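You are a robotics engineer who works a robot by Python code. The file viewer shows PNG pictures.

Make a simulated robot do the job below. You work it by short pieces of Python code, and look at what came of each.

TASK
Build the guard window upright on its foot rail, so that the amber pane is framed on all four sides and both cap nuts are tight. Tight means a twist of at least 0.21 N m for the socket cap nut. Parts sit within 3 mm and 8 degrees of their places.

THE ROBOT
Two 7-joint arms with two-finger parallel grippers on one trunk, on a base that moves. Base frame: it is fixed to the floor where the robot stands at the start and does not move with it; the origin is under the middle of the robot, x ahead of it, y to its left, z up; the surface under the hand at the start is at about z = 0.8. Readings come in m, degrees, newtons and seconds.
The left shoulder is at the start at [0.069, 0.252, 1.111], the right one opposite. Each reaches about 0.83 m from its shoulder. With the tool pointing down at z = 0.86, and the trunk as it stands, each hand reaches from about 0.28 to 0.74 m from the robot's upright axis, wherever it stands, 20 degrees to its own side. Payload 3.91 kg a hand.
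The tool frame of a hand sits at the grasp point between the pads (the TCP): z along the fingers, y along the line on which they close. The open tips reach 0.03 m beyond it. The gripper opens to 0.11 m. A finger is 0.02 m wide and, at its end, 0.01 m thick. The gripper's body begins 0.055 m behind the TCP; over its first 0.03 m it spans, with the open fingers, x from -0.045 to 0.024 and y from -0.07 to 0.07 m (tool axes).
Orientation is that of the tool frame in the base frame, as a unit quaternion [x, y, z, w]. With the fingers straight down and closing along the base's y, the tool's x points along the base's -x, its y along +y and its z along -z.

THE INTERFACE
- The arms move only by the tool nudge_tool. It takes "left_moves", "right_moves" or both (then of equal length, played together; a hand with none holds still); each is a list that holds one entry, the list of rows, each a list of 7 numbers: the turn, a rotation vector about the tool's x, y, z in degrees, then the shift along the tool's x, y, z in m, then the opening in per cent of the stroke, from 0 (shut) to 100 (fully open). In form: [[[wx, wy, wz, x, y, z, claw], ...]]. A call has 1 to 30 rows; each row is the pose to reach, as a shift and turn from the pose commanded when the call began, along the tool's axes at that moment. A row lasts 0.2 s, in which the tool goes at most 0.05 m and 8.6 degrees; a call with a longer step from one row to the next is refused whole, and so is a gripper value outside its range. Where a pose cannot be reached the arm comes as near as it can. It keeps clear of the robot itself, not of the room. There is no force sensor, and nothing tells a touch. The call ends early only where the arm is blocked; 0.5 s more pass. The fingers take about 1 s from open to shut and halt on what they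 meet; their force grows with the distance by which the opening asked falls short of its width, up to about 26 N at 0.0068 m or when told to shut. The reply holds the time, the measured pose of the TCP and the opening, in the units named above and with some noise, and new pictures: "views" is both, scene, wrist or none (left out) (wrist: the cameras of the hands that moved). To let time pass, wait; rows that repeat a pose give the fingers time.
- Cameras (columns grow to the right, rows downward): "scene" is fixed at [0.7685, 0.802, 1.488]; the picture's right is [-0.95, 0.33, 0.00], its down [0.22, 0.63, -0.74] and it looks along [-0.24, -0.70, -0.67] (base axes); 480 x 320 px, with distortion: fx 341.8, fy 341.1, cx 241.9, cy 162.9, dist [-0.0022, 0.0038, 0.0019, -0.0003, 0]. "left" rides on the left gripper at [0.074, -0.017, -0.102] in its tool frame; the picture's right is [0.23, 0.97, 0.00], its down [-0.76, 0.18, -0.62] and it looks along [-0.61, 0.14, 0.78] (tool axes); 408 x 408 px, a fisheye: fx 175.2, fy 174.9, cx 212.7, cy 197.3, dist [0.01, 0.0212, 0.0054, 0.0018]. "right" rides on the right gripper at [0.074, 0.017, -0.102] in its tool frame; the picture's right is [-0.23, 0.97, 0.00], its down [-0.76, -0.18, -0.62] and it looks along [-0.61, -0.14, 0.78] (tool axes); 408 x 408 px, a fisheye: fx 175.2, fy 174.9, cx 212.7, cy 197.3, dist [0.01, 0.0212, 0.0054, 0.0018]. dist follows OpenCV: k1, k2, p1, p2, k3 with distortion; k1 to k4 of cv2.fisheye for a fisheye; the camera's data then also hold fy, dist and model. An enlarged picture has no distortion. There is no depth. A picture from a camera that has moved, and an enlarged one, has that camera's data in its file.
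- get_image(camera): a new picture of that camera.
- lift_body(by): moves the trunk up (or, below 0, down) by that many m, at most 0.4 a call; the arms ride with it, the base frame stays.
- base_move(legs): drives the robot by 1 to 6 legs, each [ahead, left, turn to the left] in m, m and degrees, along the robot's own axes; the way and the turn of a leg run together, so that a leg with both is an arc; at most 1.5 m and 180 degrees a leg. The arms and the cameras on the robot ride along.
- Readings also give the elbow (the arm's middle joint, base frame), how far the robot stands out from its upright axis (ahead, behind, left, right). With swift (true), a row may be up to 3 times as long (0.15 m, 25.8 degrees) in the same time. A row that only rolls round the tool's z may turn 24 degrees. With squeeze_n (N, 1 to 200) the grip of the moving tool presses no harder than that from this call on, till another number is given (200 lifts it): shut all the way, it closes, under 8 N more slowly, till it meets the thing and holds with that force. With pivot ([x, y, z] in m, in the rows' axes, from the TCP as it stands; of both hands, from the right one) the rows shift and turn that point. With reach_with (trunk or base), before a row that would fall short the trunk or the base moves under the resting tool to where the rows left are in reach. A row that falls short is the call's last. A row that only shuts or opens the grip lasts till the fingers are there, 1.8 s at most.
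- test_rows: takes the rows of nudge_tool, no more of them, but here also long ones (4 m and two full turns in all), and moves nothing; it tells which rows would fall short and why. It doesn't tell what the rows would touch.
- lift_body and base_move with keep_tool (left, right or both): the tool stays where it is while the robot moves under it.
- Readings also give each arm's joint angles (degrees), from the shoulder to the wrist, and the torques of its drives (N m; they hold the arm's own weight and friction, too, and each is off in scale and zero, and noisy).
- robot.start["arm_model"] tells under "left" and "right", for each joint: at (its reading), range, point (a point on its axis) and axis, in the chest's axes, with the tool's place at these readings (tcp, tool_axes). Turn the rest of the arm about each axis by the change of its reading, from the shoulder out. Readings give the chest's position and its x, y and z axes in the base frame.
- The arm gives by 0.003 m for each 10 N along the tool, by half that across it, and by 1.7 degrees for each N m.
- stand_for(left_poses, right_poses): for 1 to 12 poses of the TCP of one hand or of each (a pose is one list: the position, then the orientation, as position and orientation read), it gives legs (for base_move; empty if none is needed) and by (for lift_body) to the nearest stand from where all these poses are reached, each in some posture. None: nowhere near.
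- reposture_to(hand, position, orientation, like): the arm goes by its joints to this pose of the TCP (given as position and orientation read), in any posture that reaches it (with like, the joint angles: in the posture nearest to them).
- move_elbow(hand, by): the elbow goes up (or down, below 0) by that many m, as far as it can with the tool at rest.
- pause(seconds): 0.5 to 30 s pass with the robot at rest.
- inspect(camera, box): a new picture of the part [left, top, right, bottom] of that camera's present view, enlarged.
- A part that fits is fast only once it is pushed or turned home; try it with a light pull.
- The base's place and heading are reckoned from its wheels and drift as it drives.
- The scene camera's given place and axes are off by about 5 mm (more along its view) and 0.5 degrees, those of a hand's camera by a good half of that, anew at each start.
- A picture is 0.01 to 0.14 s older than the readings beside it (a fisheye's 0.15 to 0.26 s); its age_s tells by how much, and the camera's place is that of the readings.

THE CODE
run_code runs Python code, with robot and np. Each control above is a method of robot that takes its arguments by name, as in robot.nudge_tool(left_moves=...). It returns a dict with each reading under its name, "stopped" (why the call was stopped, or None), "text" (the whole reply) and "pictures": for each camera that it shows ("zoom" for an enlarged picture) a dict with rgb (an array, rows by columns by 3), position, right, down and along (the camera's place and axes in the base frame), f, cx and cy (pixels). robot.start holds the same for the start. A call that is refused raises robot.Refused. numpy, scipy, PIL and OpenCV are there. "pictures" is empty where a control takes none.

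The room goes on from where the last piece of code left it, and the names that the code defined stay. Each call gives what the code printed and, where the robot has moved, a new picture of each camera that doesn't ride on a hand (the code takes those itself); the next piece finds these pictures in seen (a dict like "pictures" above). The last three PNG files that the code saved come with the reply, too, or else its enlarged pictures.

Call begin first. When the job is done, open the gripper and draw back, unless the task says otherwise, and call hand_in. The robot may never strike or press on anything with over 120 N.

Request:
begin()

```text
The code runs in /workdir/runs/start0.
t: 0.0
left_position: [0.4112, 0.3528, 1.0777]
left_orientation: [0.0, 1.0, -0.001, 0.0]
left_gripper_width: 0.1102
left_joint angles: [7.8, 120.5, 34.8, 116.4, 119.8, -86.2, 40.1]
left_joint torques: [10.29, 9.55, 6.51, -2.77, -0.04, 0.11, -0.01]
left_elbow: [0.1567, 0.5295, 1.2742]
right_position: [0.4329, -0.0028, 1.1451]
right_orientation: [-0.001, 1.0, 0.0, 0.0]
right_gripper_width: 0.11
right_joint angles: [135.1, 10.0, -70.1, 90.3, -72.8, 111.8, -93.6]
right_joint torques: [11.79, 2.32, 5.08, -1.42, 0.01, -0.18, 0.14]
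right_elbow: [0.3859, -0.284, 1.2135]
trunk travel left (down, up): [-0.375, 0.139]
robot x, y, heading: [0.0029, 0.0006, -0.1]
stands out: [0.483, 0.3, 0.61, 0.35]
chest position: [0.0513, 0.0004, 1.1222]
chest axes: [[0.8749, 0.0, -0.4843], [0.0, 1.0, 0.0], [0.4843, 0.0, 0.8749]]
at 0 s; pictures: scene
```

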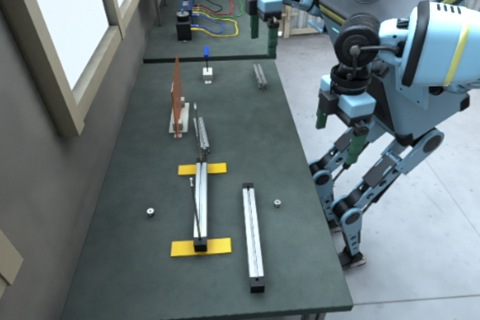

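```python
from PIL import Image
import cv2, json
print(robot.start.keys())
print(robot.start['text'] if 'text' in robot.start else '')
def save(p,name,scale=1):
    im=Image.fromarray(np.asarray(p['rgb']).astype(np.uint8))
    if scale!=1: im=im.resize((int(im.width*scale),int(im.height*scale)),Image.LANCZOS)
    im.save(name)
r=robot.inspect(camera='scene',box=[130,140,310,310])
print(r['text'])
print({k:(v if k!='rgb' else v.shape) for k,v in r['pictures']['zoom'].items()})
save(r['pictures']['zoom'],'a.png')
r=robot.inspect(camera='scene',box=[150,35,290,175])
save(r['pictures']['zoom'],'b.png')
r=robot.get_image(camera='left')
print({k:(v if k!='rgb' else v.shape) for k,v in r['pictures']['left'].items()})
r2=robot.get_image(camera='right')
im=np.hstack([r['pictures']['left']['rgb'],r2['pictures']['right']['rgb']])
save({'rgb':im},'c.png',2)
print(robot.start['arm_model'])
```

```text
dict_keys(['stopped', 'text', 't', 'left_position', 'left_orientation', 'left_gripper_width', 'left_joint angles', 'left_joint torques', 'left_elbow', 'right_position', 'right_orientation', 'right_gripper_width', 'right_joint angles', 'right_joint torques', 'right_elbow', 'trunk travel left (down, up)', 'robot x, y, heading', 'stands out', 'chest position', 'chest axes', 'pictures', 'arm_model'])
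t: 0.0
left_position: [0.4112, 0.3528, 1.0777]
left_orientation: [0.0, 1.0, -0.001, 0.0]
left_gripper_width: 0.1102
left_joint angles: [7.8, 120.5, 34.8, 116.4, 119.8, -86.2, 40.1]
left_joint torques: [10.29, 9.55, 6.51, -2.77, -0.04, 0.11, -0.01]
left_elbow: [0.1567, 0.5295, 1.2742]
right_position: [0.4329, -0.0028, 1.1451]
right_orientation: [-0.001, 1.0, 0.0, 0.0]
right_gripper_width: 0.11
right_joint angles: [135.1, 10.0, -70.1, 90.3, -72.8, 111.8, -93.6]
right_joint torques: [11.79, 2.32, 5.08, -1.42, 0.01, -0.18, 0.14]
right_elbow: [0.3859, -0.284, 1.2135]
trunk travel left (down, up): [-0.375, 0.139]
robot x, y, heading: [0.0029, 0.0006, -0.1]
stands out: [0.483, 0.3, 0.61, 0.35]
chest position: [0.0513, 0.0004, 1.1222]
chest axes: [[0.8749, 0.0, -0.4843], [0.0, 1.0, 0.0], [0.4843, 0.0, 0.8749]]
1.88 times; it has an f, cx and cy of its own
{'position': array([0.7685, 0.802 , 1.488 ]), 'right': array([-0.9455,  0.3256,  0.    ]), 'down': array([ 0.2177,  0.6323, -0.7435]), 'along': array([-0.2421, -0.703 , -0.6687]), 'f': 643.0, 'cx': 281.1, 'cy': 43.2, 'age_s': 0.036, 'rgb': (320, 480, 3)}
{'position': array([0.3381, 0.3344, 1.1795]), 'right': array([-2.275e-01,  9.738e-01, -1.000e-04]), 'down': array([0.7611, 0.1779, 0.6237]), 'along': array([ 0.6073,  0.1419, -0.7816]), 'f': 175.2, 'cx': 212.7, 'cy': 197.3, 'fy': 174.9, 'dist': array([0.01  , 0.0212, 0.0054, 0.0018]), 'model': 'fisheye', 'age_s': 0.229, 'rgb': (408, 408, 3)}
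{'left': {'at': [7.78, 120.54, 34.77, 116.37, 119.79, -86.19, 40.13], 'range': [[-66.0, 170.0], [-23.0, 147.0], [-147.0, 147.0], [2.0, 144.0], [-164.0, 164.0], [-115.0, 115.0], [-172.0, 172.0]], 'point': [[0.02, 0.182, 0.0], [0.02, 0.252, 0.0], [0.0131, 0.338, 0.0503], [0.0195, 0.5299, 0.1855], [0.0965, 0.4861, 0.2377], [0.2428, 0.3519, 0.3028], [0.2694, 0.3519, 0.2547]], 'axis': [[0.0, -1.0, 0.0], [0.9908, 0.0, 0.1354], [0.0688, -0.8612, -0.5035], [0.6607, 0.4175, -0.6238], [-0.7002, 0.6422, -0.3119], [-0.5629, -0.7654, -0.312], [-0.4847, -0.0002, 0.8747]], 'slides': [False, False, False, False, False, False, False], 'tcp': [0.3348, 0.352, 0.1366], 'tool_axes': [[-0.8747, -0.0012, -0.4847], [-0.0011, 1.0, -0.0004], [0.4847, 0.0002, -0.8747]]}, 'right': {'at': [135.11, 10.03, -70.14, 90.26, -72.75, 111.75, -93.62], 'range': [[-66.0, 170.0], [-23.0, 147.0], [-147.0, 147.0], [2.0, 144.0], [-164.0, 164.0], [-115.0, 115.0], [-172.0, 172.0]], 'point': [[0.02, -0.182, 0.0], [0.02, -0.252, 0.0], [0.0894, -0.2694, 0.0696], [0.2476, -0.2822, 0.2428], [0.2558, -0.1962, 0.2985], [0.229, -0.0025, 0.3721], [0.2557, -0.0025, 0.324]], 'axis': [[0.0, -1.0, 0.0], [0.7084, 0.0, -0.7058], [0.695, -0.1742, 0.6976], [-0.708, -0.3345, 0.6219], [-0.1281, 0.9269, 0.3527], [-0.8732, 0.0632, -0.4833], [0.4843, 0.0, -0.8749]], 'slides': [False, False, False, False, False, False, False], 'tcp': [0.321, -0.0025, 0.2059], 'tool_axes': [[-0.8749, 0.0, -0.4843], [0.0, 1.0, 0.0], [0.4843, 0.0, -0.8749]]}}
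at 0 s; pictures: a.png, b.png, c.png
```

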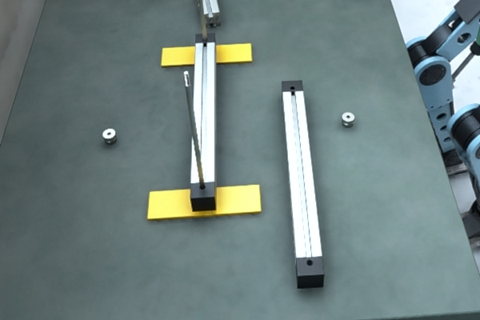

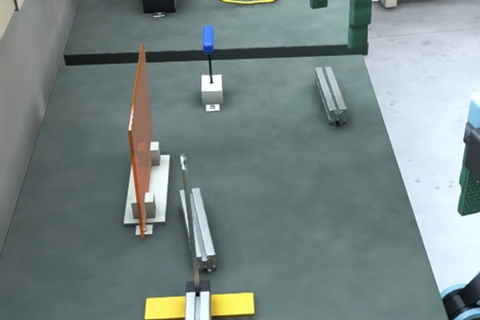

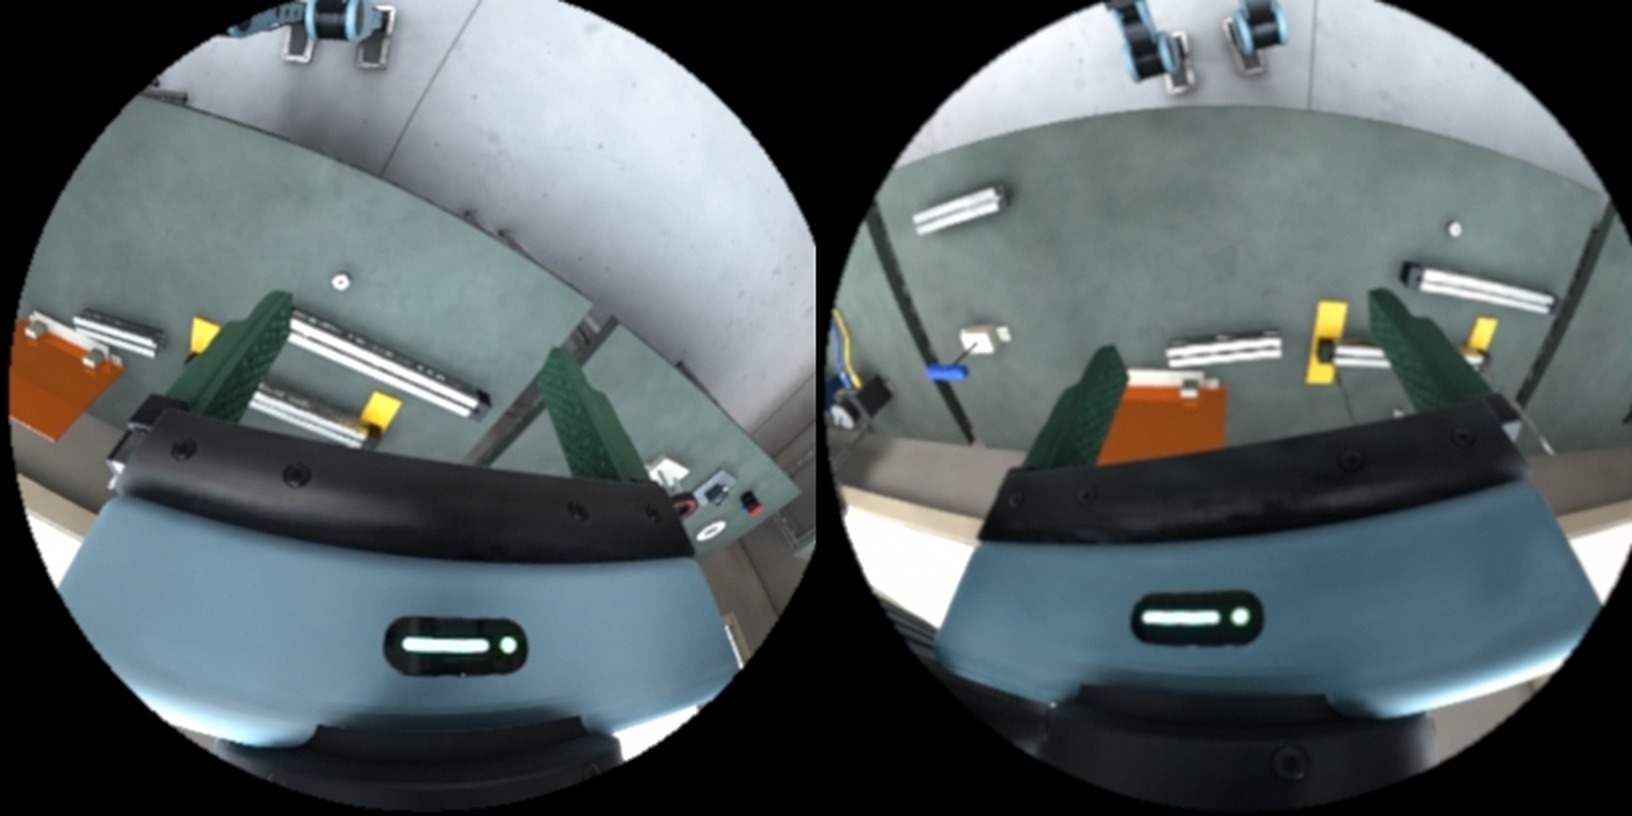

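```python
def zoom(cam,box):
    r=robot.inspect(camera=cam,box=[int(b) for b in box]); return r['pictures']['zoom']
def tile(ps,name,cols=2,scale=1):
    ims=[np.asarray(p['rgb'] if isinstance(p,dict) else p) for p in ps]
    h=max(i.shape[0] for i in ims); w=max(i.shape[1] for i in ims)
    rows=(len(ims)+cols-1)//cols
    out=np.zeros((rows*h,cols*w,3),np.uint8)
    for k,i in enumerate(ims):
        out[(k//cols)*h:(k//cols)*h+i.shape[0],(k%cols)*w:(k%cols)*w+i.shape[1]]=i
    save({'rgb':out},name,scale)
def zc(cam,u,v,w=80):
    h=w*2/3 if cam=='scene' else w
    return zoom(cam,[u-w/2,v-h/2,u+w/2,v+h/2])
Z={}
for n,(u,v) in dict(nutA=(150,212),nutB=(277,203),footL=(201,240),footR=(201,162),topL=(256,280),topR=(248,195),postA=(204,135),postB=(260,76),key=(208,64),paneB=(179,118),paneT=(177,80),rodL=(195,195)).items():
    Z[n]=zc('scene',u,v)
v=list(Z.values())
tile(v[:4],'a.png',2,1.5);tile(v[4:8],'b.png',2,1.5);tile(v[8:],'c.png',2,1.5)
```

```text
at 0 s; pictures: a.png, b.png, c.png
```

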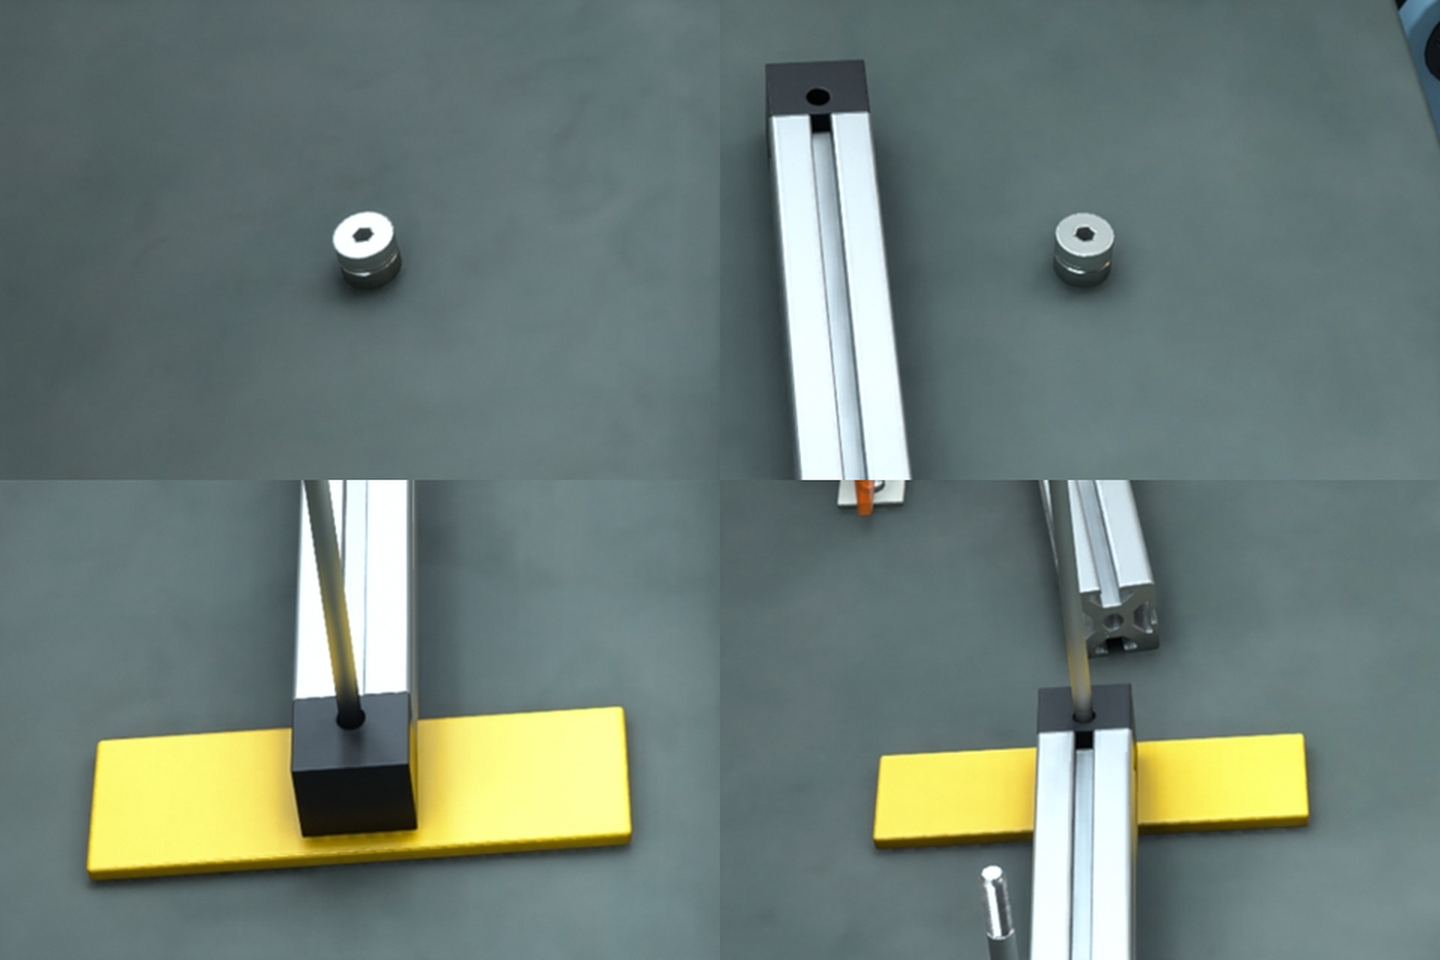

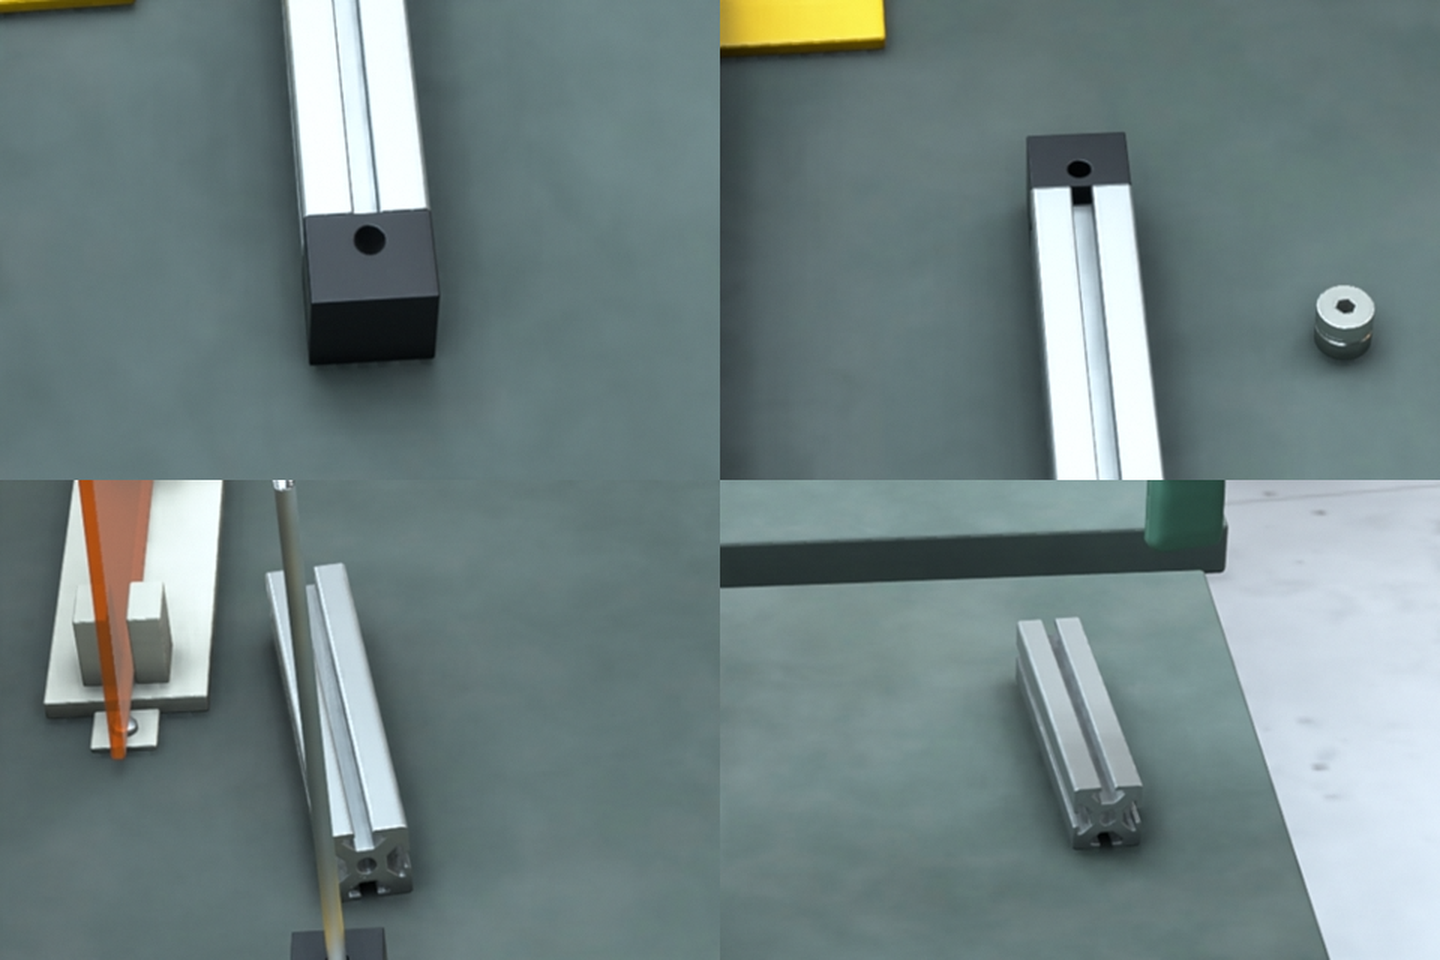

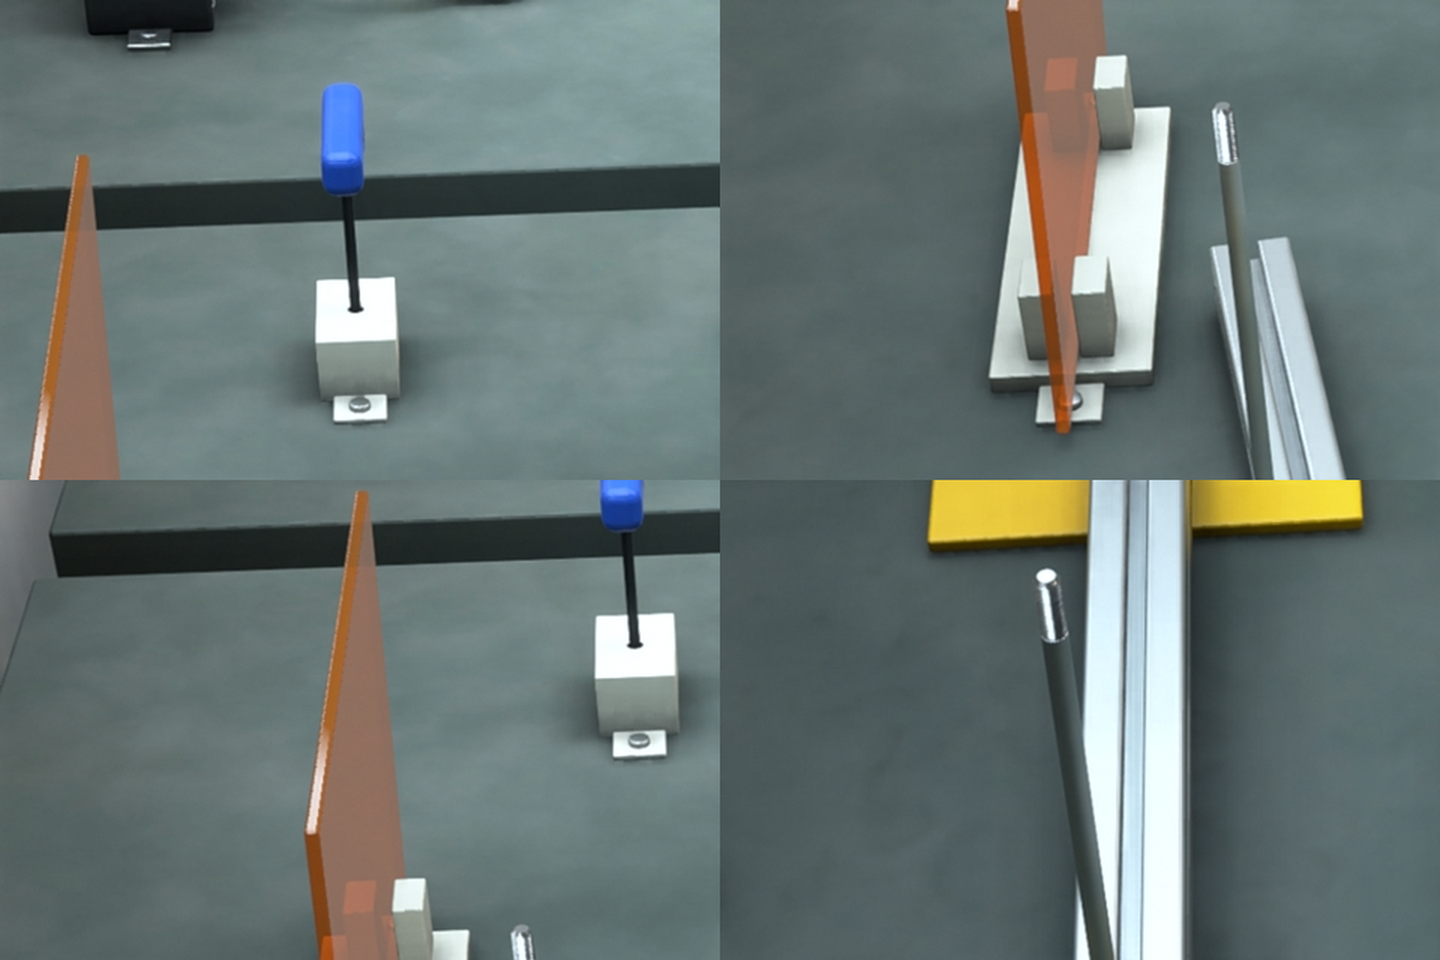

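```python
from scipy.spatial.transform import Rotation as Rot
from scipy.optimize import least_squares
np.set_printoptions(precision=4,suppress=True,linewidth=160)
def ray(p,u,v):
    x=(u-p['cx'])/p['f']; y=(v-p['cy'])/p.get('fy',p['f'])
    if p.get('model')=='fisheye':
        pt=cv2.fisheye.undistortPoints(np.array([[[x,y]]],float),np.eye(3),np.array(p['dist'],float))[0,0]; x,y=pt
    elif 'dist' in p:
        pt=cv2.undistortPoints(np.array([[[x,y]]],float),np.eye(3),np.array(p['dist'],float))[0,0]; x,y=pt
    d=np.array(p['right'])*x+np.array(p['down'])*y+np.array(p['along'])
    return np.array(p['position'],float),d/np.linalg.norm(d)
def onz(p,u,v,z):
    o,d=ray(p,u,v); return o+d*(z-o[2])/d[2]
def proj(p,X):
    d=np.asarray(X,float)-p['position']; c=np.array([d@p['right'],d@p['down'],d@p['along']])
    if p.get('model')=='fisheye':
        r=np.hypot(c[0],c[1]); th=np.arctan2(r,c[2]); k=p['dist']
        td=th*(1+k[0]*th**2+k[1]*th**4+k[2]*th**6+k[3]*th**8)
        x,y=c[0]/r*td,c[1]/r*td
    else: x,y=c[0]/c[2],c[1]/c[2]
    return np.array([p['cx']+p['f']*x,p['cy']+p.get('fy',p['f'])*y])
def tri(rays):
    A=np.zeros((3,3));b=np.zeros(3)
    for o,d in rays:
        M=np.eye(3)-np.outer(d,d);A+=M;b+=M@o
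    X=np.linalg.solve(A,b)
    return X,[float(np.linalg.norm(np.cross(X-o,d))) for o,d in rays]
def T(n,u,v,z):  # tile coords
    return onz(Z[n],(u%720)/1.5,(v%480)/1.5,z)
print('nutA',T('nutA',363,234,0.82),'nutB',T('nutB',1084,234,0.82))
print('rodL base',T('footL',350,718,0.836),'rodR base',T('footR',1084,717,0.836))
print('footL corners',[T('footL',*c,0.836) for c in [(294,700),(409,692),(412,764),(292,771)]])
print('yellow',[T('footL',*c,0.806) for c in [(98,741),(624,708),(631,833),(88,869)]])
print('top holes',T('topL',369,239,0.83),T('topR',1079,168,0.83))
print('top corners',[T('topL',*c,0.83) for c in [(305,215),(429,209),(439,295),(310,302)]])
print('postA',[T('postA',*c,0.83) for c in [(267,573),(343,564),(407,827),(333,836)]])
print('postB',[T('postB',*c,0.83) for c in [(1018,622),(1079,618),(1142,786),(1075,790)]])
print('key stand',T('key',356,309,0.84))
print('pane base',[T('paneB',*c,0.806) for c in [(991,377),(1152,371),(1170,108)]], T('paneB',1063,432,0.806))
for k in range(3):
    r=robot.pause(seconds=0.5); print(r['left_position'],r['left_orientation'],r['right_position'],r['right_orientation'],r['robot x, y, heading'])
print(r['text'])
```

```text
nutA [0.8043 0.1957 0.82  ] nutB [0.4886 0.2728 0.82  ]
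rodL base [0.7081 0.3322 0.836 ] rodR base [0.6397 0.0718 0.836 ]
footL corners [array([0.7202, 0.3222, 0.836 ]), array([0.6919, 0.3294, 0.836 ]), array([0.6967, 0.3507, 0.836 ]), array([0.7255, 0.343 , 0.836 ])]
yellow [array([0.7698, 0.2961, 0.806 ]), array([0.6356, 0.3312, 0.806 ]), array([0.6455, 0.3686, 0.806 ]), array([0.7792, 0.3338, 0.806 ])]
top holes [0.6188 0.4645 0.83  ] [0.5459 0.2049 0.83  ]
top corners [array([0.6308, 0.4539, 0.83  ]), array([0.6029, 0.4619, 0.83  ]), array([0.6087, 0.4826, 0.83  ]), array([0.6371, 0.4746, 0.83  ])]
postA [array([ 0.6104, -0.1563,  0.83  ]), array([ 0.5821, -0.1528,  0.83  ]), array([0.5997, 0.0064, 0.83  ]), array([0.6245, 0.0029, 0.83  ])]
postB [array([ 0.2818, -0.4652,  0.83  ]), array([ 0.253 , -0.4597,  0.83  ]), array([ 0.2855, -0.3008,  0.83  ]), array([ 0.3143, -0.307 ,  0.83  ])]
key stand [ 0.4839 -0.4515  0.84  ]
pane base [array([ 0.7007, -0.1355,  0.806 ]), array([ 0.6438, -0.1198,  0.806 ]), array([ 0.5983, -0.2952,  0.806 ])] [ 0.6819 -0.0942  0.806 ]
[0.4112, 0.3528, 1.0777] [0.0, 1.0, -0.001, 0.0] [0.4329, -0.0028, 1.1452] [-0.001, 1.0, 0.0, 0.0] [0.0029, 0.0006, -0.1]
[0.4112, 0.3528, 1.0777] [0.0, 1.0, -0.001, 0.0] [0.4329, -0.0028, 1.1451] [-0.001, 1.0, 0.0, 0.0] [0.0029, 0.0006, -0.1]
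[0.4112, 0.3528, 1.0777] [0.0, 1.0, -0.001, 0.0] [0.4329, -0.0028, 1.1451] [-0.001, 1.0, 0.0, 0.0] [0.0029, 0.0006, -0.1]
t: 1.5
left_position: [0.4112, 0.3528, 1.0777]
left_orientation: [0.0, 1.0, -0.001, 0.0]
left_gripper_width: 0.1102
left_joint angles: [7.8, 120.5, 34.8, 116.4, 119.8, -86.2, 40.1]
left_joint torques: [10.27, 9.42, 6.45, -2.86, -0.03, 0.09, -0.01]
left_elbow: [0.1567, 0.5295, 1.2742]
right_position: [0.4329, -0.0028, 1.1451]
right_orientation: [-0.001, 1.0, 0.0, 0.0]
right_gripper_width: 0.11
right_joint angles: [135.1, 10.0, -70.1, 90.3, -72.7, 111.8, -93.6]
right_joint torques: [11.75, 2.17, 4.98, -1.41, 0.04, -0.21, 0.14]
right_elbow: [0.3859, -0.284, 1.2135]
trunk travel left (down, up): [-0.375, 0.139]
robot x, y, heading: [0.0029, 0.0006, -0.1]
stands out: [0.483, 0.3, 0.61, 0.35]
chest position: [0.0513, 0.0004, 1.1222]
chest axes: [[0.8749, 0.0, -0.4843], [0.0, 1.0, 0.0], [0.4843, 0.0, 0.8749]]
at 2 s; pictures: scene
```

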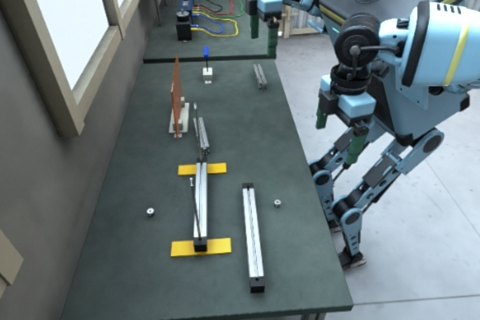

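```python
import time,datetime
S={'r':r}
GRIP={'left':100.,'right':100.}
def upd(r):
    S['r']=r
    if r.get('stopped'): print('STOPPED:',r['stopped'])
    return r
def pose(h):
    r=S['r']; return np.array(r[h+'_position'],float),Rot.from_quat(r[h+'_orientation']).as_matrix()
def Rz(a): return Rot.from_euler('z',a,degrees=True).as_matrix()
def Ry(a): return Rot.from_euler('y',a,degrees=True).as_matrix()
def Rx(a): return Rot.from_euler('x',a,degrees=True).as_matrix()
RD=np.diag([-1.,1,-1])
def ori(yaw=0,pitch=0,roll=0):
    # yaw about base z, pitch: fingers swing from down toward 'ahead', roll about the tool z
    return Rz(yaw)@Ry(-pitch)@RD@Rz(roll)
def mkrows(dp,rv,g,step,rstep,ease=True):
    n=max(np.linalg.norm(dp)/step,np.linalg.norm(rv)/rstep)
    if ease:
        n=int(np.ceil(n*1.3))+1; t=np.arange(1,n+1)/n; s=0.5*t+0.5*(1-np.cos(np.pi*t))/2
    else:
        n=max(1,int(np.ceil(n))); s=np.arange(1,n+1)/n
    return s
def rel(h,dp,rv=(0,0,0),g=None,step=0.035,rstep=7,ease=True,**kw):
    # dp, rv in the tool's axes, from the commanded pose
    dp=np.array(dp,float);rv=np.array(rv,float)
    if g is not None: GRIP[h]=float(g)
    s=mkrows(dp,rv,g,step,rstep,ease)
    s0=0;Rc=np.eye(3);pc=np.zeros(3)
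    for i in range(0,len(s),30):
        rows=[]
        for t in s[i:i+30]:
            Rt=Rot.from_rotvec(rv*t,degrees=True).as_matrix();pt=dp*t
            rows.append([float(x) for x in np.r_[Rot.from_matrix(Rc.T@Rt).as_rotvec(degrees=True),Rc.T@(pt-pc),GRIP[h]]])
        r=upd(robot.nudge_tool(**{h+'_moves':[rows]},**kw))
        Rc,pc=Rt,pt
        if r.get('stopped'): break
    return r
def move(h,p=None,R=None,g=None,quiet=False,**kw):
    p0,R0=pose(h)
    p=p0 if p is None else np.array(p,float); R=R0 if R is None else R
    r=rel(h,R0.T@(p-p0),Rot.from_matrix(R0.T@R).as_rotvec(degrees=True),g,**kw)
    p1,R1=pose(h); e=p1-p; ea=np.degrees(Rot.from_matrix(R1@R.T).magnitude())
    if not quiet or np.linalg.norm(e)>0.003 or ea>1: print(h,'at',p1,'err mm',np.round(e*1000,1),'deg %.2f'%ea,'w',r[h+'_gripper_width'],'q',r[h+'_joint angles'])
    return r
def shift(h,d,**kw):
    p0,R0=pose(h); return rel(h,R0.T@np.array(d,float),**kw)
def grip(h,g,**kw):
    GRIP[h]=float(g)
    r=upd(robot.nudge_tool(**{h+'_moves':[[[0,0,0,0,0,0,float(g)]]]},**kw)); print(h,'width',r[h+'_gripper_width']); return r
def test(h,p,R):
    p0,R0=pose(h)
    r=robot.test_rows(**{h+'_moves':[[[float(x) for x in np.r_[Rot.from_matrix(R0.T@R).as_rotvec(degrees=True),R0.T@(np.array(p)-p0),GRIP[h]]]]]})
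    return r['text']
AM=robot.start['arm_model']
def fkc(h,q,pts=False):
    m=AM[h];R=np.eye(3);t=np.zeros(3);P=[]
    for i in range(7):
        a=np.array(m['axis'][i]);a=a/np.linalg.norm(a);c=np.array(m['point'][i])
        P.append(R@c+t)
        Ri=Rot.from_rotvec(a*np.radians(q[i]-m['at'][i])).as_matrix()
        t=t+R@(c-Ri@c);R=R@Ri
    p=R@np.array(m['tcp'])+t;Rt=R@np.array(m['tool_axes']).T
    return (p,Rt,np.array(P)) if pts else (p,Rt)
def chest():
    r=S['r'];return np.array(r['chest position']),np.array(r['chest axes']).T
def fk(h,q,ch=None):
    c,C=ch or chest();p,R,P=fkc(h,q,True);return c+C@p,C@R,c+P@C.T
def ik(h,p,R,q0=None,ch=None,w=1e-4):
    c,C=ch or chest();pl=C.T@(np.array(p)-c);Rl=C.T@R
    rg=np.array(AM[h]['range']);q0=np.array(S['r'][h+'_joint angles'] if q0 is None else q0,float)
    q0=np.clip(q0,rg[:,0]+2.1,rg[:,1]-2.1)
    def f(q):
        a,B=fkc(h,q);return np.r_[a-pl,0.2*Rot.from_matrix(B@Rl.T).as_rotvec(),w*np.radians(q-q0)]
    s=least_squares(f,q0,bounds=(rg[:,0]+2,rg[:,1]-2),max_nfev=60)
    return s.x,np.linalg.norm(s.fun[:6])
for h in('left','right'): print(fk(h,S['r'][h+'_joint angles']))
sc=seen['scene']
print([onz(sc,u,v,0.8) for u,v in [(275,60),(352,305),(143,63),(62,315)]])
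```

```text
(array([0.4102, 0.3523, 1.0797]), array([[-1.    , -0.0002,  0.0008],
       [-0.0002,  1.    , -0.0004],
       [-0.0008, -0.0004, -1.    ]]), array([[0.0688, 0.1824, 1.1125],
       [0.0688, 0.2524, 1.1125],
       [0.0871, 0.3384, 1.1598],
       [0.1581, 0.5304, 1.2749],
       [0.2507, 0.4866, 1.2834],
       [0.4102, 0.3523, 1.2696],
       [0.4102, 0.3523, 1.2147]]))
(array([ 0.4314, -0.002 ,  1.1469]), array([[-1.    , -0.0013, -0.0007],
       [-0.0013,  1.    , -0.0005],
       [ 0.0007, -0.0005, -1.    ]]), array([[ 0.0688, -0.1816,  1.1125],
       [ 0.0688, -0.2516,  1.1125],
       [ 0.1632, -0.2689,  1.1398],
       [ 0.3855, -0.2816,  1.2147],
       [ 0.4196, -0.1956,  1.2595],
       [ 0.4315, -0.0019,  1.3369],
       [ 0.4315, -0.0019,  1.2819]]))
[array([ 0.1492, -0.5347,  0.8   ]), array([0.4477, 0.566 , 0.8   ]), array([ 0.7194, -0.6993,  0.8   ]), array([1.0104, 0.3935, 0.8   ])]
at 2 s; pictures: none, as the robot has not moved
```

```python
def shot(cam):
    r=robot.get_image(camera=cam); return r['pictures'][cam]
def look(cam,X,w=68,base=None):
    p=base or shot(cam); u,v=proj(p,X)
    W,H=(480,320) if cam=='scene' else (408,408)
    h=w*2/3 if cam=='scene' else w
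    l=int(round(np.clip(u-w/2,0,W-w)));t=int(round(np.clip(v-h/2,0,H-h)))
    z=zoom(cam,[l,t,l+w,t+int(round(h))]); z['cam']=cam
    if cam!='scene': z['hand']=pose(cam)
    return z
PT=dict(nutB=np.array([0.4886,0.2728,0.82]),hL=np.array([0.6188,0.4645,0.83]),hR=np.array([0.5459,0.2049,0.83]),nutA=np.array([0.8043,0.1957,0.82]))
move('left',[0.50,0.30,0.95],ori(-15))
b=shot('left'); save(b,'a.png',2)
zs=[look('left',PT[k],base=b) for k in ['nutB','hL','hR']]
for z in zs: print({k:(v if k!='rgb' else v.shape) for k,v in z.items() if k!='hand'})
tile(zs,'b.png',3,1.2)
```

```text
left at [0.4997 0.3006 0.95  ] err mm [-0.3  0.6  0. ] deg 0.42 w 0.1102 q [-19.8, 135.5, 38.2, 105.6, 114.2, -65.4, 27.5]
{'position': array([0.4242, 0.3015, 1.0517]), 'right': array([0.0313, 0.9995, 0.0018]), 'down': array([ 0.7846, -0.0256,  0.6195]), 'along': array([ 0.6192, -0.018 , -0.7849]), 'f': 849.1, 'cx': 316.2, 'cy': 576.8, 'age_s': 0.244, 'rgb': (408, 408, 3), 'cam': 'left'}
{'position': array([0.4242, 0.3015, 1.0517]), 'right': array([0.0313, 0.9995, 0.0018]), 'down': array([ 0.7846, -0.0256,  0.6195]), 'along': array([ 0.6192, -0.018 , -0.7849]), 'f': 761.0, 'cx': -262.8, 'cy': 172.7, 'age_s': 0.244, 'rgb': (408, 408, 3), 'cam': 'left'}
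{'position': array([0.4242, 0.3015, 1.0517]), 'right': array([0.0313, 0.9995, 0.0018]), 'down': array([ 0.7846, -0.0256,  0.6195]), 'along': array([ 0.6192, -0.018 , -0.7849]), 'f': 866.0, 'cx': 546.0, 'cy': 355.0, 'age_s': 0.244, 'rgb': (408, 408, 3), 'cam': 'left'}
at 4 s; pictures: scene, a.png, b.png
```

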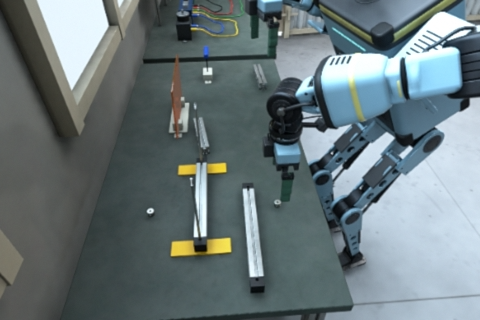

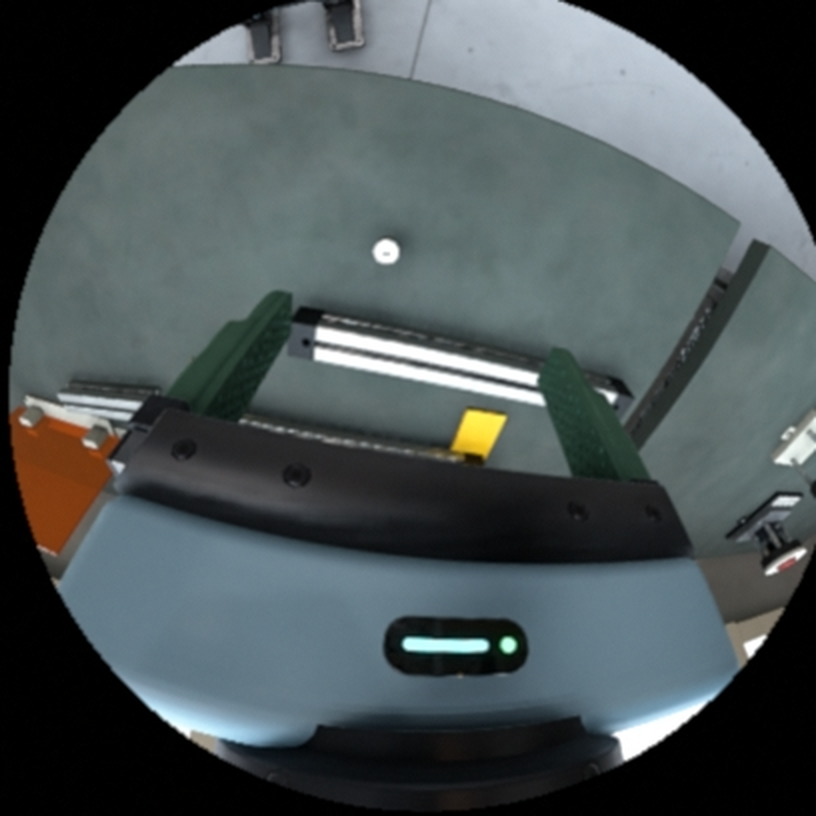

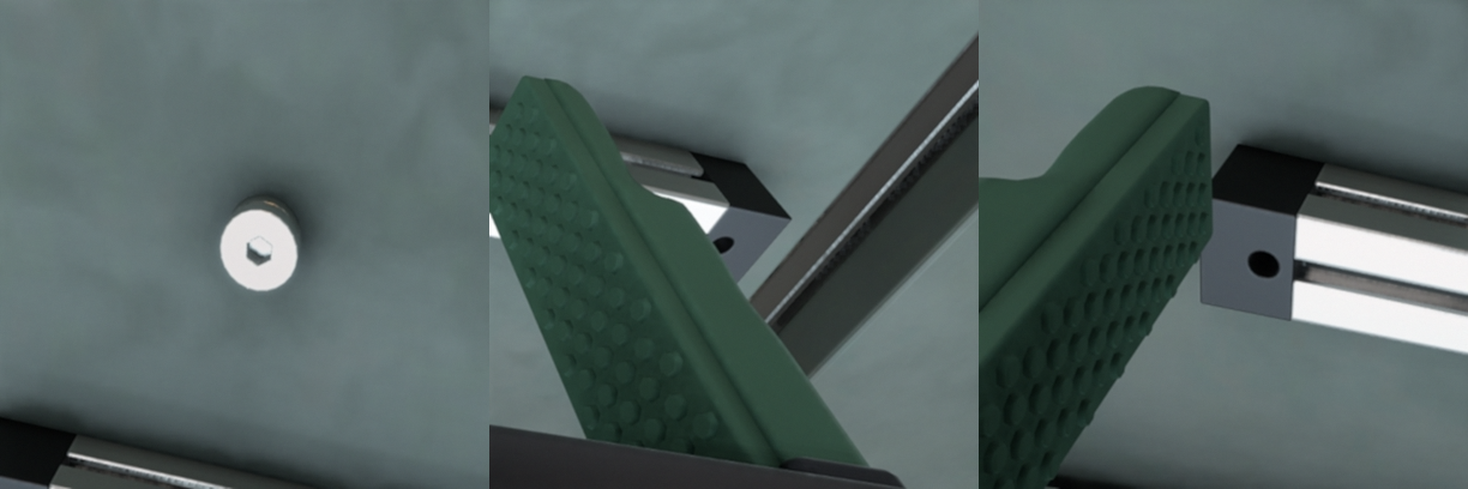

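```python
def rect(p,X,ex=(0,-1,0),ey=(-1,0,0),size=0.04,res=1e-4):
    # orthographic view of the plane through X; picture right = ex, picture down = ey
    if np.isscalar(size): size=(size,size)
    nx,ny=int(round(size[0]/res)),int(round(size[1]/res))
    a=(np.arange(nx)-nx/2)*res;b=(np.arange(ny)-ny/2)*res
    P=np.asarray(X)[None,None]+a[None,:,None]*np.array(ex,float)+b[:,None,None]*np.array(ey,float)-p['position']
    cx,cy,cz=P@p['right'],P@p['down'],P@p['along']
    if p.get('model')=='fisheye':
        r=np.hypot(cx,cy); th=np.arctan2(r,cz); k=p['dist']
        td=th*(1+k[0]*th**2+k[1]*th**4+k[2]*th**6+k[3]*th**8); x,y=cx/r*td,cy/r*td
    else: x,y=cx/cz,cy/cz
    return cv2.remap(np.asarray(p['rgb']),(p['cx']+p['f']*x).astype(np.float32),(p['cy']+p.get('fy',p['f'])*y).astype(np.float32),cv2.INTER_CUBIC)
VL=[]
def gather(h,keys,store):
    robot.pause(seconds=0.5); upd(robot.pause(seconds=0.5))
    b=shot(h)
    for k in keys:
        u,v=proj(b,PT[k])
        if v<225 and np.hypot(u-212,v-197)<175:
            z=look(h,PT[k],base=b);z['key']=k;store.append(z)
ks=['nutB','hL','hR']
gather('left',ks,VL)
for p,R in [([0.52,0.25,0.92],ori(-15)),([0.52,0.27,0.93],ori(-70)),([0.50,0.22,0.93],ori(-115)),([0.50,0.28,0.95],ori(20)),([0.52,0.36,0.93],ori(60)),([0.52,0.36,0.95],ori(30,25)),([0.48,0.30,0.93],ori(-15,35)),([0.53,0.42,0.93],ori(-15,10))]:
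    print(test('left',p,R)[:150])
    move('left',p,R); gather('left',ks,VL)
print([z['key'] for z in VL])
tile([rect(z,PT[z['key']],size=0.04,res=2e-4) for z in VL],'a.png',7)
```

```text
every row is in reach
left at [0.5182 0.2478 0.9198] err mm [-1.8 -2.2 -0.2] deg 0.26 w 0.1102 q [-32.1, 139.6, 49.8, 102.2, 108.2, -66.4, 35.4]
every row is in reach
left at [0.5232 0.2721 0.9294] err mm [ 3.2  2.1 -0.6] deg 0.33 w 0.1102 q [-33.5, 135.2, 53.5, 101.0, 106.9, -70.8, -22.7]
every row is in reach
left at [0.4995 0.2198 0.9308] err mm [-0.5 -0.2  0.8] deg 0.70 w 0.1102 q [-35.3, 139.0, 58.2, 106.6, 104.7, -71.9, -57.7]
every row is in reach
left at [0.4991 0.2798 0.9495] err mm [-0.9 -0.2 -0.5] deg 0.27 w 0.1102 q [-23.7, 135.2, 44.8, 106.2, 111.7, -68.0, 66.8]
every row is in reach
left at [0.5209 0.3587 0.9302] err mm [ 0.9 -1.3  0.2] deg 0.36 w 0.1102 q [-22.6, 131.3, 36.6, 98.4, 112.7, -66.2, 93.2]
every row is in reach
left at [0.5189 0.3602 0.9491] err mm [-1.1  0.2 -0.9] deg 0.43 w 0.1102 q [-13.2, 129.0, 31.1, 117.1, 80.4, -59.5, 90.9]
every row is in reach
left at [0.4798 0.3007 0.9316] err mm [-0.2  0.7  1.6] deg 0.37 w 0.1102 q [-9.5, 117.6, 25.0, 132.2, 60.5, -40.8, 62.7]
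every row is in reach
left at [0.5307 0.419  0.9303] err mm [ 0.7 -1.   0.3] deg 0.13 w 0.1102 q [-14.2, 125.2, 25.2, 98.6, 111.5, -54.9, 9.8]
['nutB', 'hL', 'hR', 'nutB', 'hL', 'hR', 'nutB', 'hR', 'nutB', 'hR', 'nutB', 'hR', 'nutB', 'hL', 'nutB', 'hL', 'nutB', 'hL', 'hR', 'nutB', 'hL', 'hR']
at 33 s; pictures: scene, a.png
```

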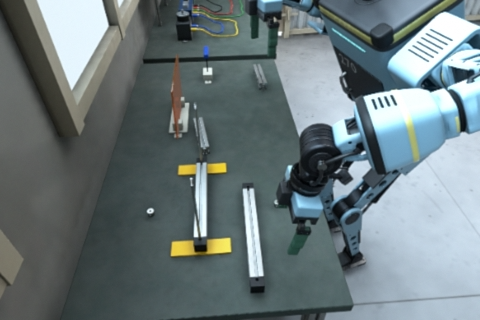

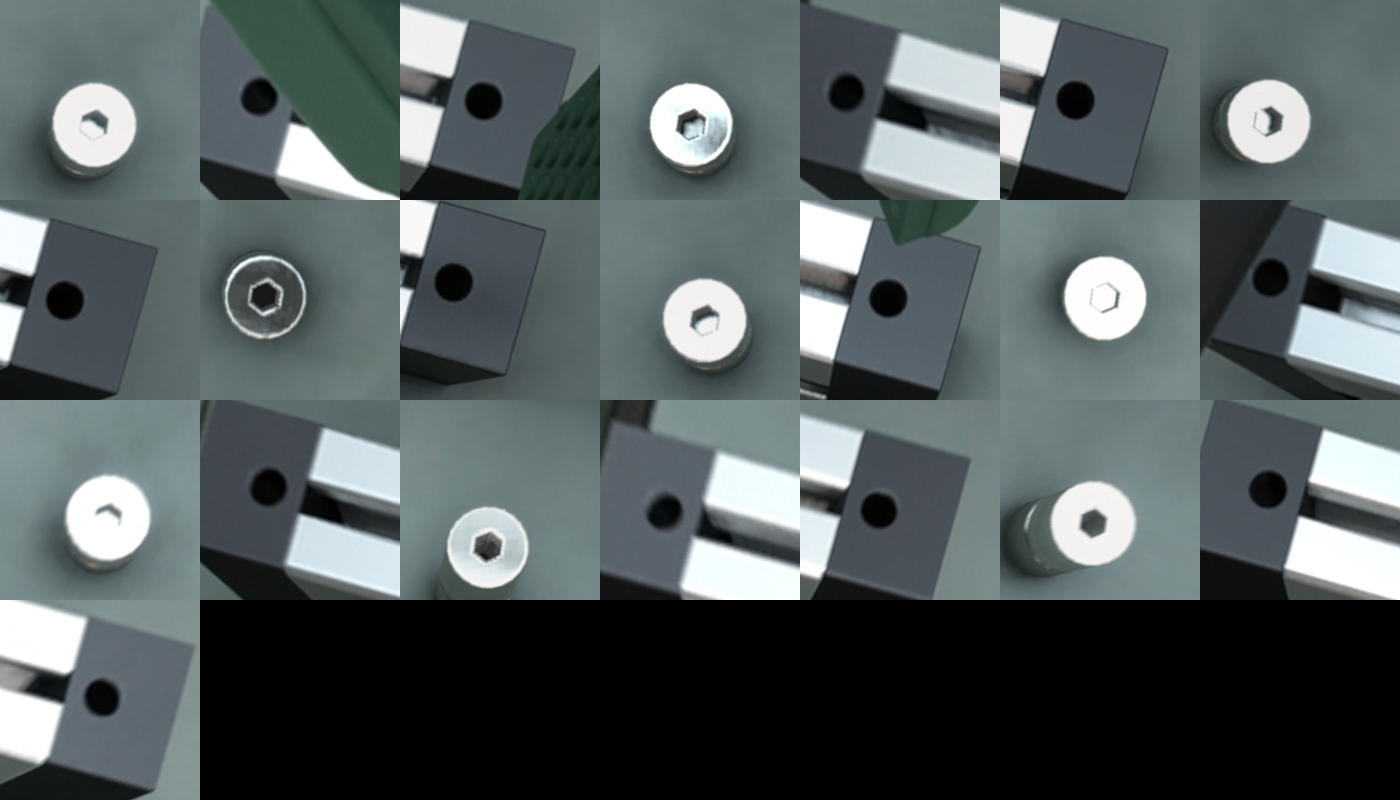

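```python
from scipy.ndimage import map_coordinates, gaussian_filter
from scipy.optimize import minimize
def circfit(im,r0,sign,res,c0=None,search=60,dr=0.12):
    # sign=+1 : darker inside; -1 brighter inside ; r0 in m
    g=gaussian_filter(im.astype(float).mean(2),1.0); H,W=g.shape; r=r0/res
    if c0 is None:
        k=int(r+6); yy,xx=np.mgrid[-k:k+1,-k:k+1]; d=np.hypot(xx,yy)
        ker=np.exp(-(d-r-2.5)**2/4)-np.exp(-(d-r+2.5)**2/4); ker-=ker.mean()
        sc=cv2.filter2D(np.log(g+20),-1,ker*sign)
        m=np.full_like(sc,-1e9); m[H//2-search:H//2+search,W//2-search:W//2+search]=0
        y,x=np.unravel_index(np.argmax(sc+m),sc.shape); c0=(x,y)
    c=np.array(c0,float); th=np.linspace(0,2*np.pi,90,endpoint=False)
    for it in range(3):
        rs=np.arange(r*(1-dr)-2,r*(1+dr)+2,0.25)
        pr=map_coordinates(g,[c[1]+np.outer(np.sin(th),rs),c[0]+np.outer(np.cos(th),rs)],order=1)
        gr=np.gradient(pr,axis=1)*sign; rr=rs[np.argmax(gr,1)]
        P=c+np.c_[np.cos(th)*rr,np.sin(th)*rr]
        s=least_squares(lambda x:np.hypot(*(P-x[:2]).T)-x[2],np.r_[c,r],loss='cauchy',f_scale=0.6)
        c=s.x[:2];r=s.x[2]
    return c,r*res,np.median(np.abs(s.fun))*res
def findc(z,X,r0,sign,ex=(0,-1,0),ey=(-1,0,0),search=0.012,res=1.5e-4,size=0.045):
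    im=rect(z,X,ex,ey,size,res); c,r,e=circfit(im,r0,sign,res,search=int(search/res))
    n=im.shape[0]; Y=np.asarray(X)+(c[0]-n/2)*res*np.array(ex)+(c[1]-n/2)*res*np.array(ey)
    im=im.copy(); cv2.circle(im,(int(c[0]*16),int(c[1]*16)),int(r/res*16),(255,0,0),1,cv2.LINE_AA,4)
    return Y,r,e,im
def detect(V):
    ims=[]
    for z in V:
        k=z['key']; Y,r,e,im=findc(z,PT[k],0.0082 if 'nut' in k else 0.0036,-1 if 'nut' in k else 1)
        z['uv']=proj(z,Y); z['e']=e; ims.append(cv2.resize(im,(200,200))); 
    return ims
tile(detect(VL),'a.png',8)
print([round(z['e']*1e3,2) for z in VL])
def corr(p,x):
    # x: rotation (rad) and shift in the camera's own axes
    Rc=np.array([p['right'],p['down'],p['along']]).T
    q=dict(p); q['position']=p['position']+Rc@x[3:6]; R2=Rc@Rot.from_rotvec(x[:3]).as_matrix()
    q['right'],q['down'],q['along']=R2.T; return q
def calib(V,keys):
    def f(x):
        out=[]
        for z in V:
            X=x[6+3*keys.index(z['key']):][:3]; q=corr(z,x[:6]); o,d=ray(q,*z['uv']); e=np.cross(X-o,d); out+=list(e*1e3)
        return np.r_[out,x[:3]/0.01*0.1,x[3:6]/0.005*0.1]
    s=least_squares(f,np.r_[np.zeros(6),np.concatenate([PT[k] for k in keys])],loss='soft_l1',f_scale=0.3,x_scale=1e-3)
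    print('res',np.round(np.linalg.norm(s.fun[:-6].reshape(-1,3),axis=1),2))
    print('rot deg',np.degrees(s.x[:3]),'shift mm',s.x[3:6]*1e3); print(s.x[6:].reshape(-1,3)); return s.x
xl=calib(VL,ks)
```

```text
[np.float64(0.05), np.float64(0.06), np.float64(0.04), np.float64(0.05), np.float64(0.08), np.float64(0.03), np.float64(0.05), np.float64(0.04), np.float64(0.07), np.float64(0.04), np.float64(0.06), np.float64(0.04), np.float64(0.06), np.float64(0.07), np.float64(0.04), np.float64(0.06), np.float64(0.03), np.float64(0.09), np.float64(0.06), np.float64(0.04), np.float64(0.04), np.float64(0.11)]
res [0.59 0.55 0.32 0.18 0.28 0.4  0.81 0.13 1.06 1.06 0.45 0.77 1.22 0.44 0.75 1.52 0.67 1.   0.07 0.49 0.33 0.22]
rot deg [-0.6231 -0.0144  0.3724] shift mm [ 0.6071 -1.0357  4.9534]
[[0.4886 0.2756 0.8153]
 [0.6213 0.4703 0.8327]
 [0.5477 0.2111 0.8308]]
at 33 s; pictures: a.png
```

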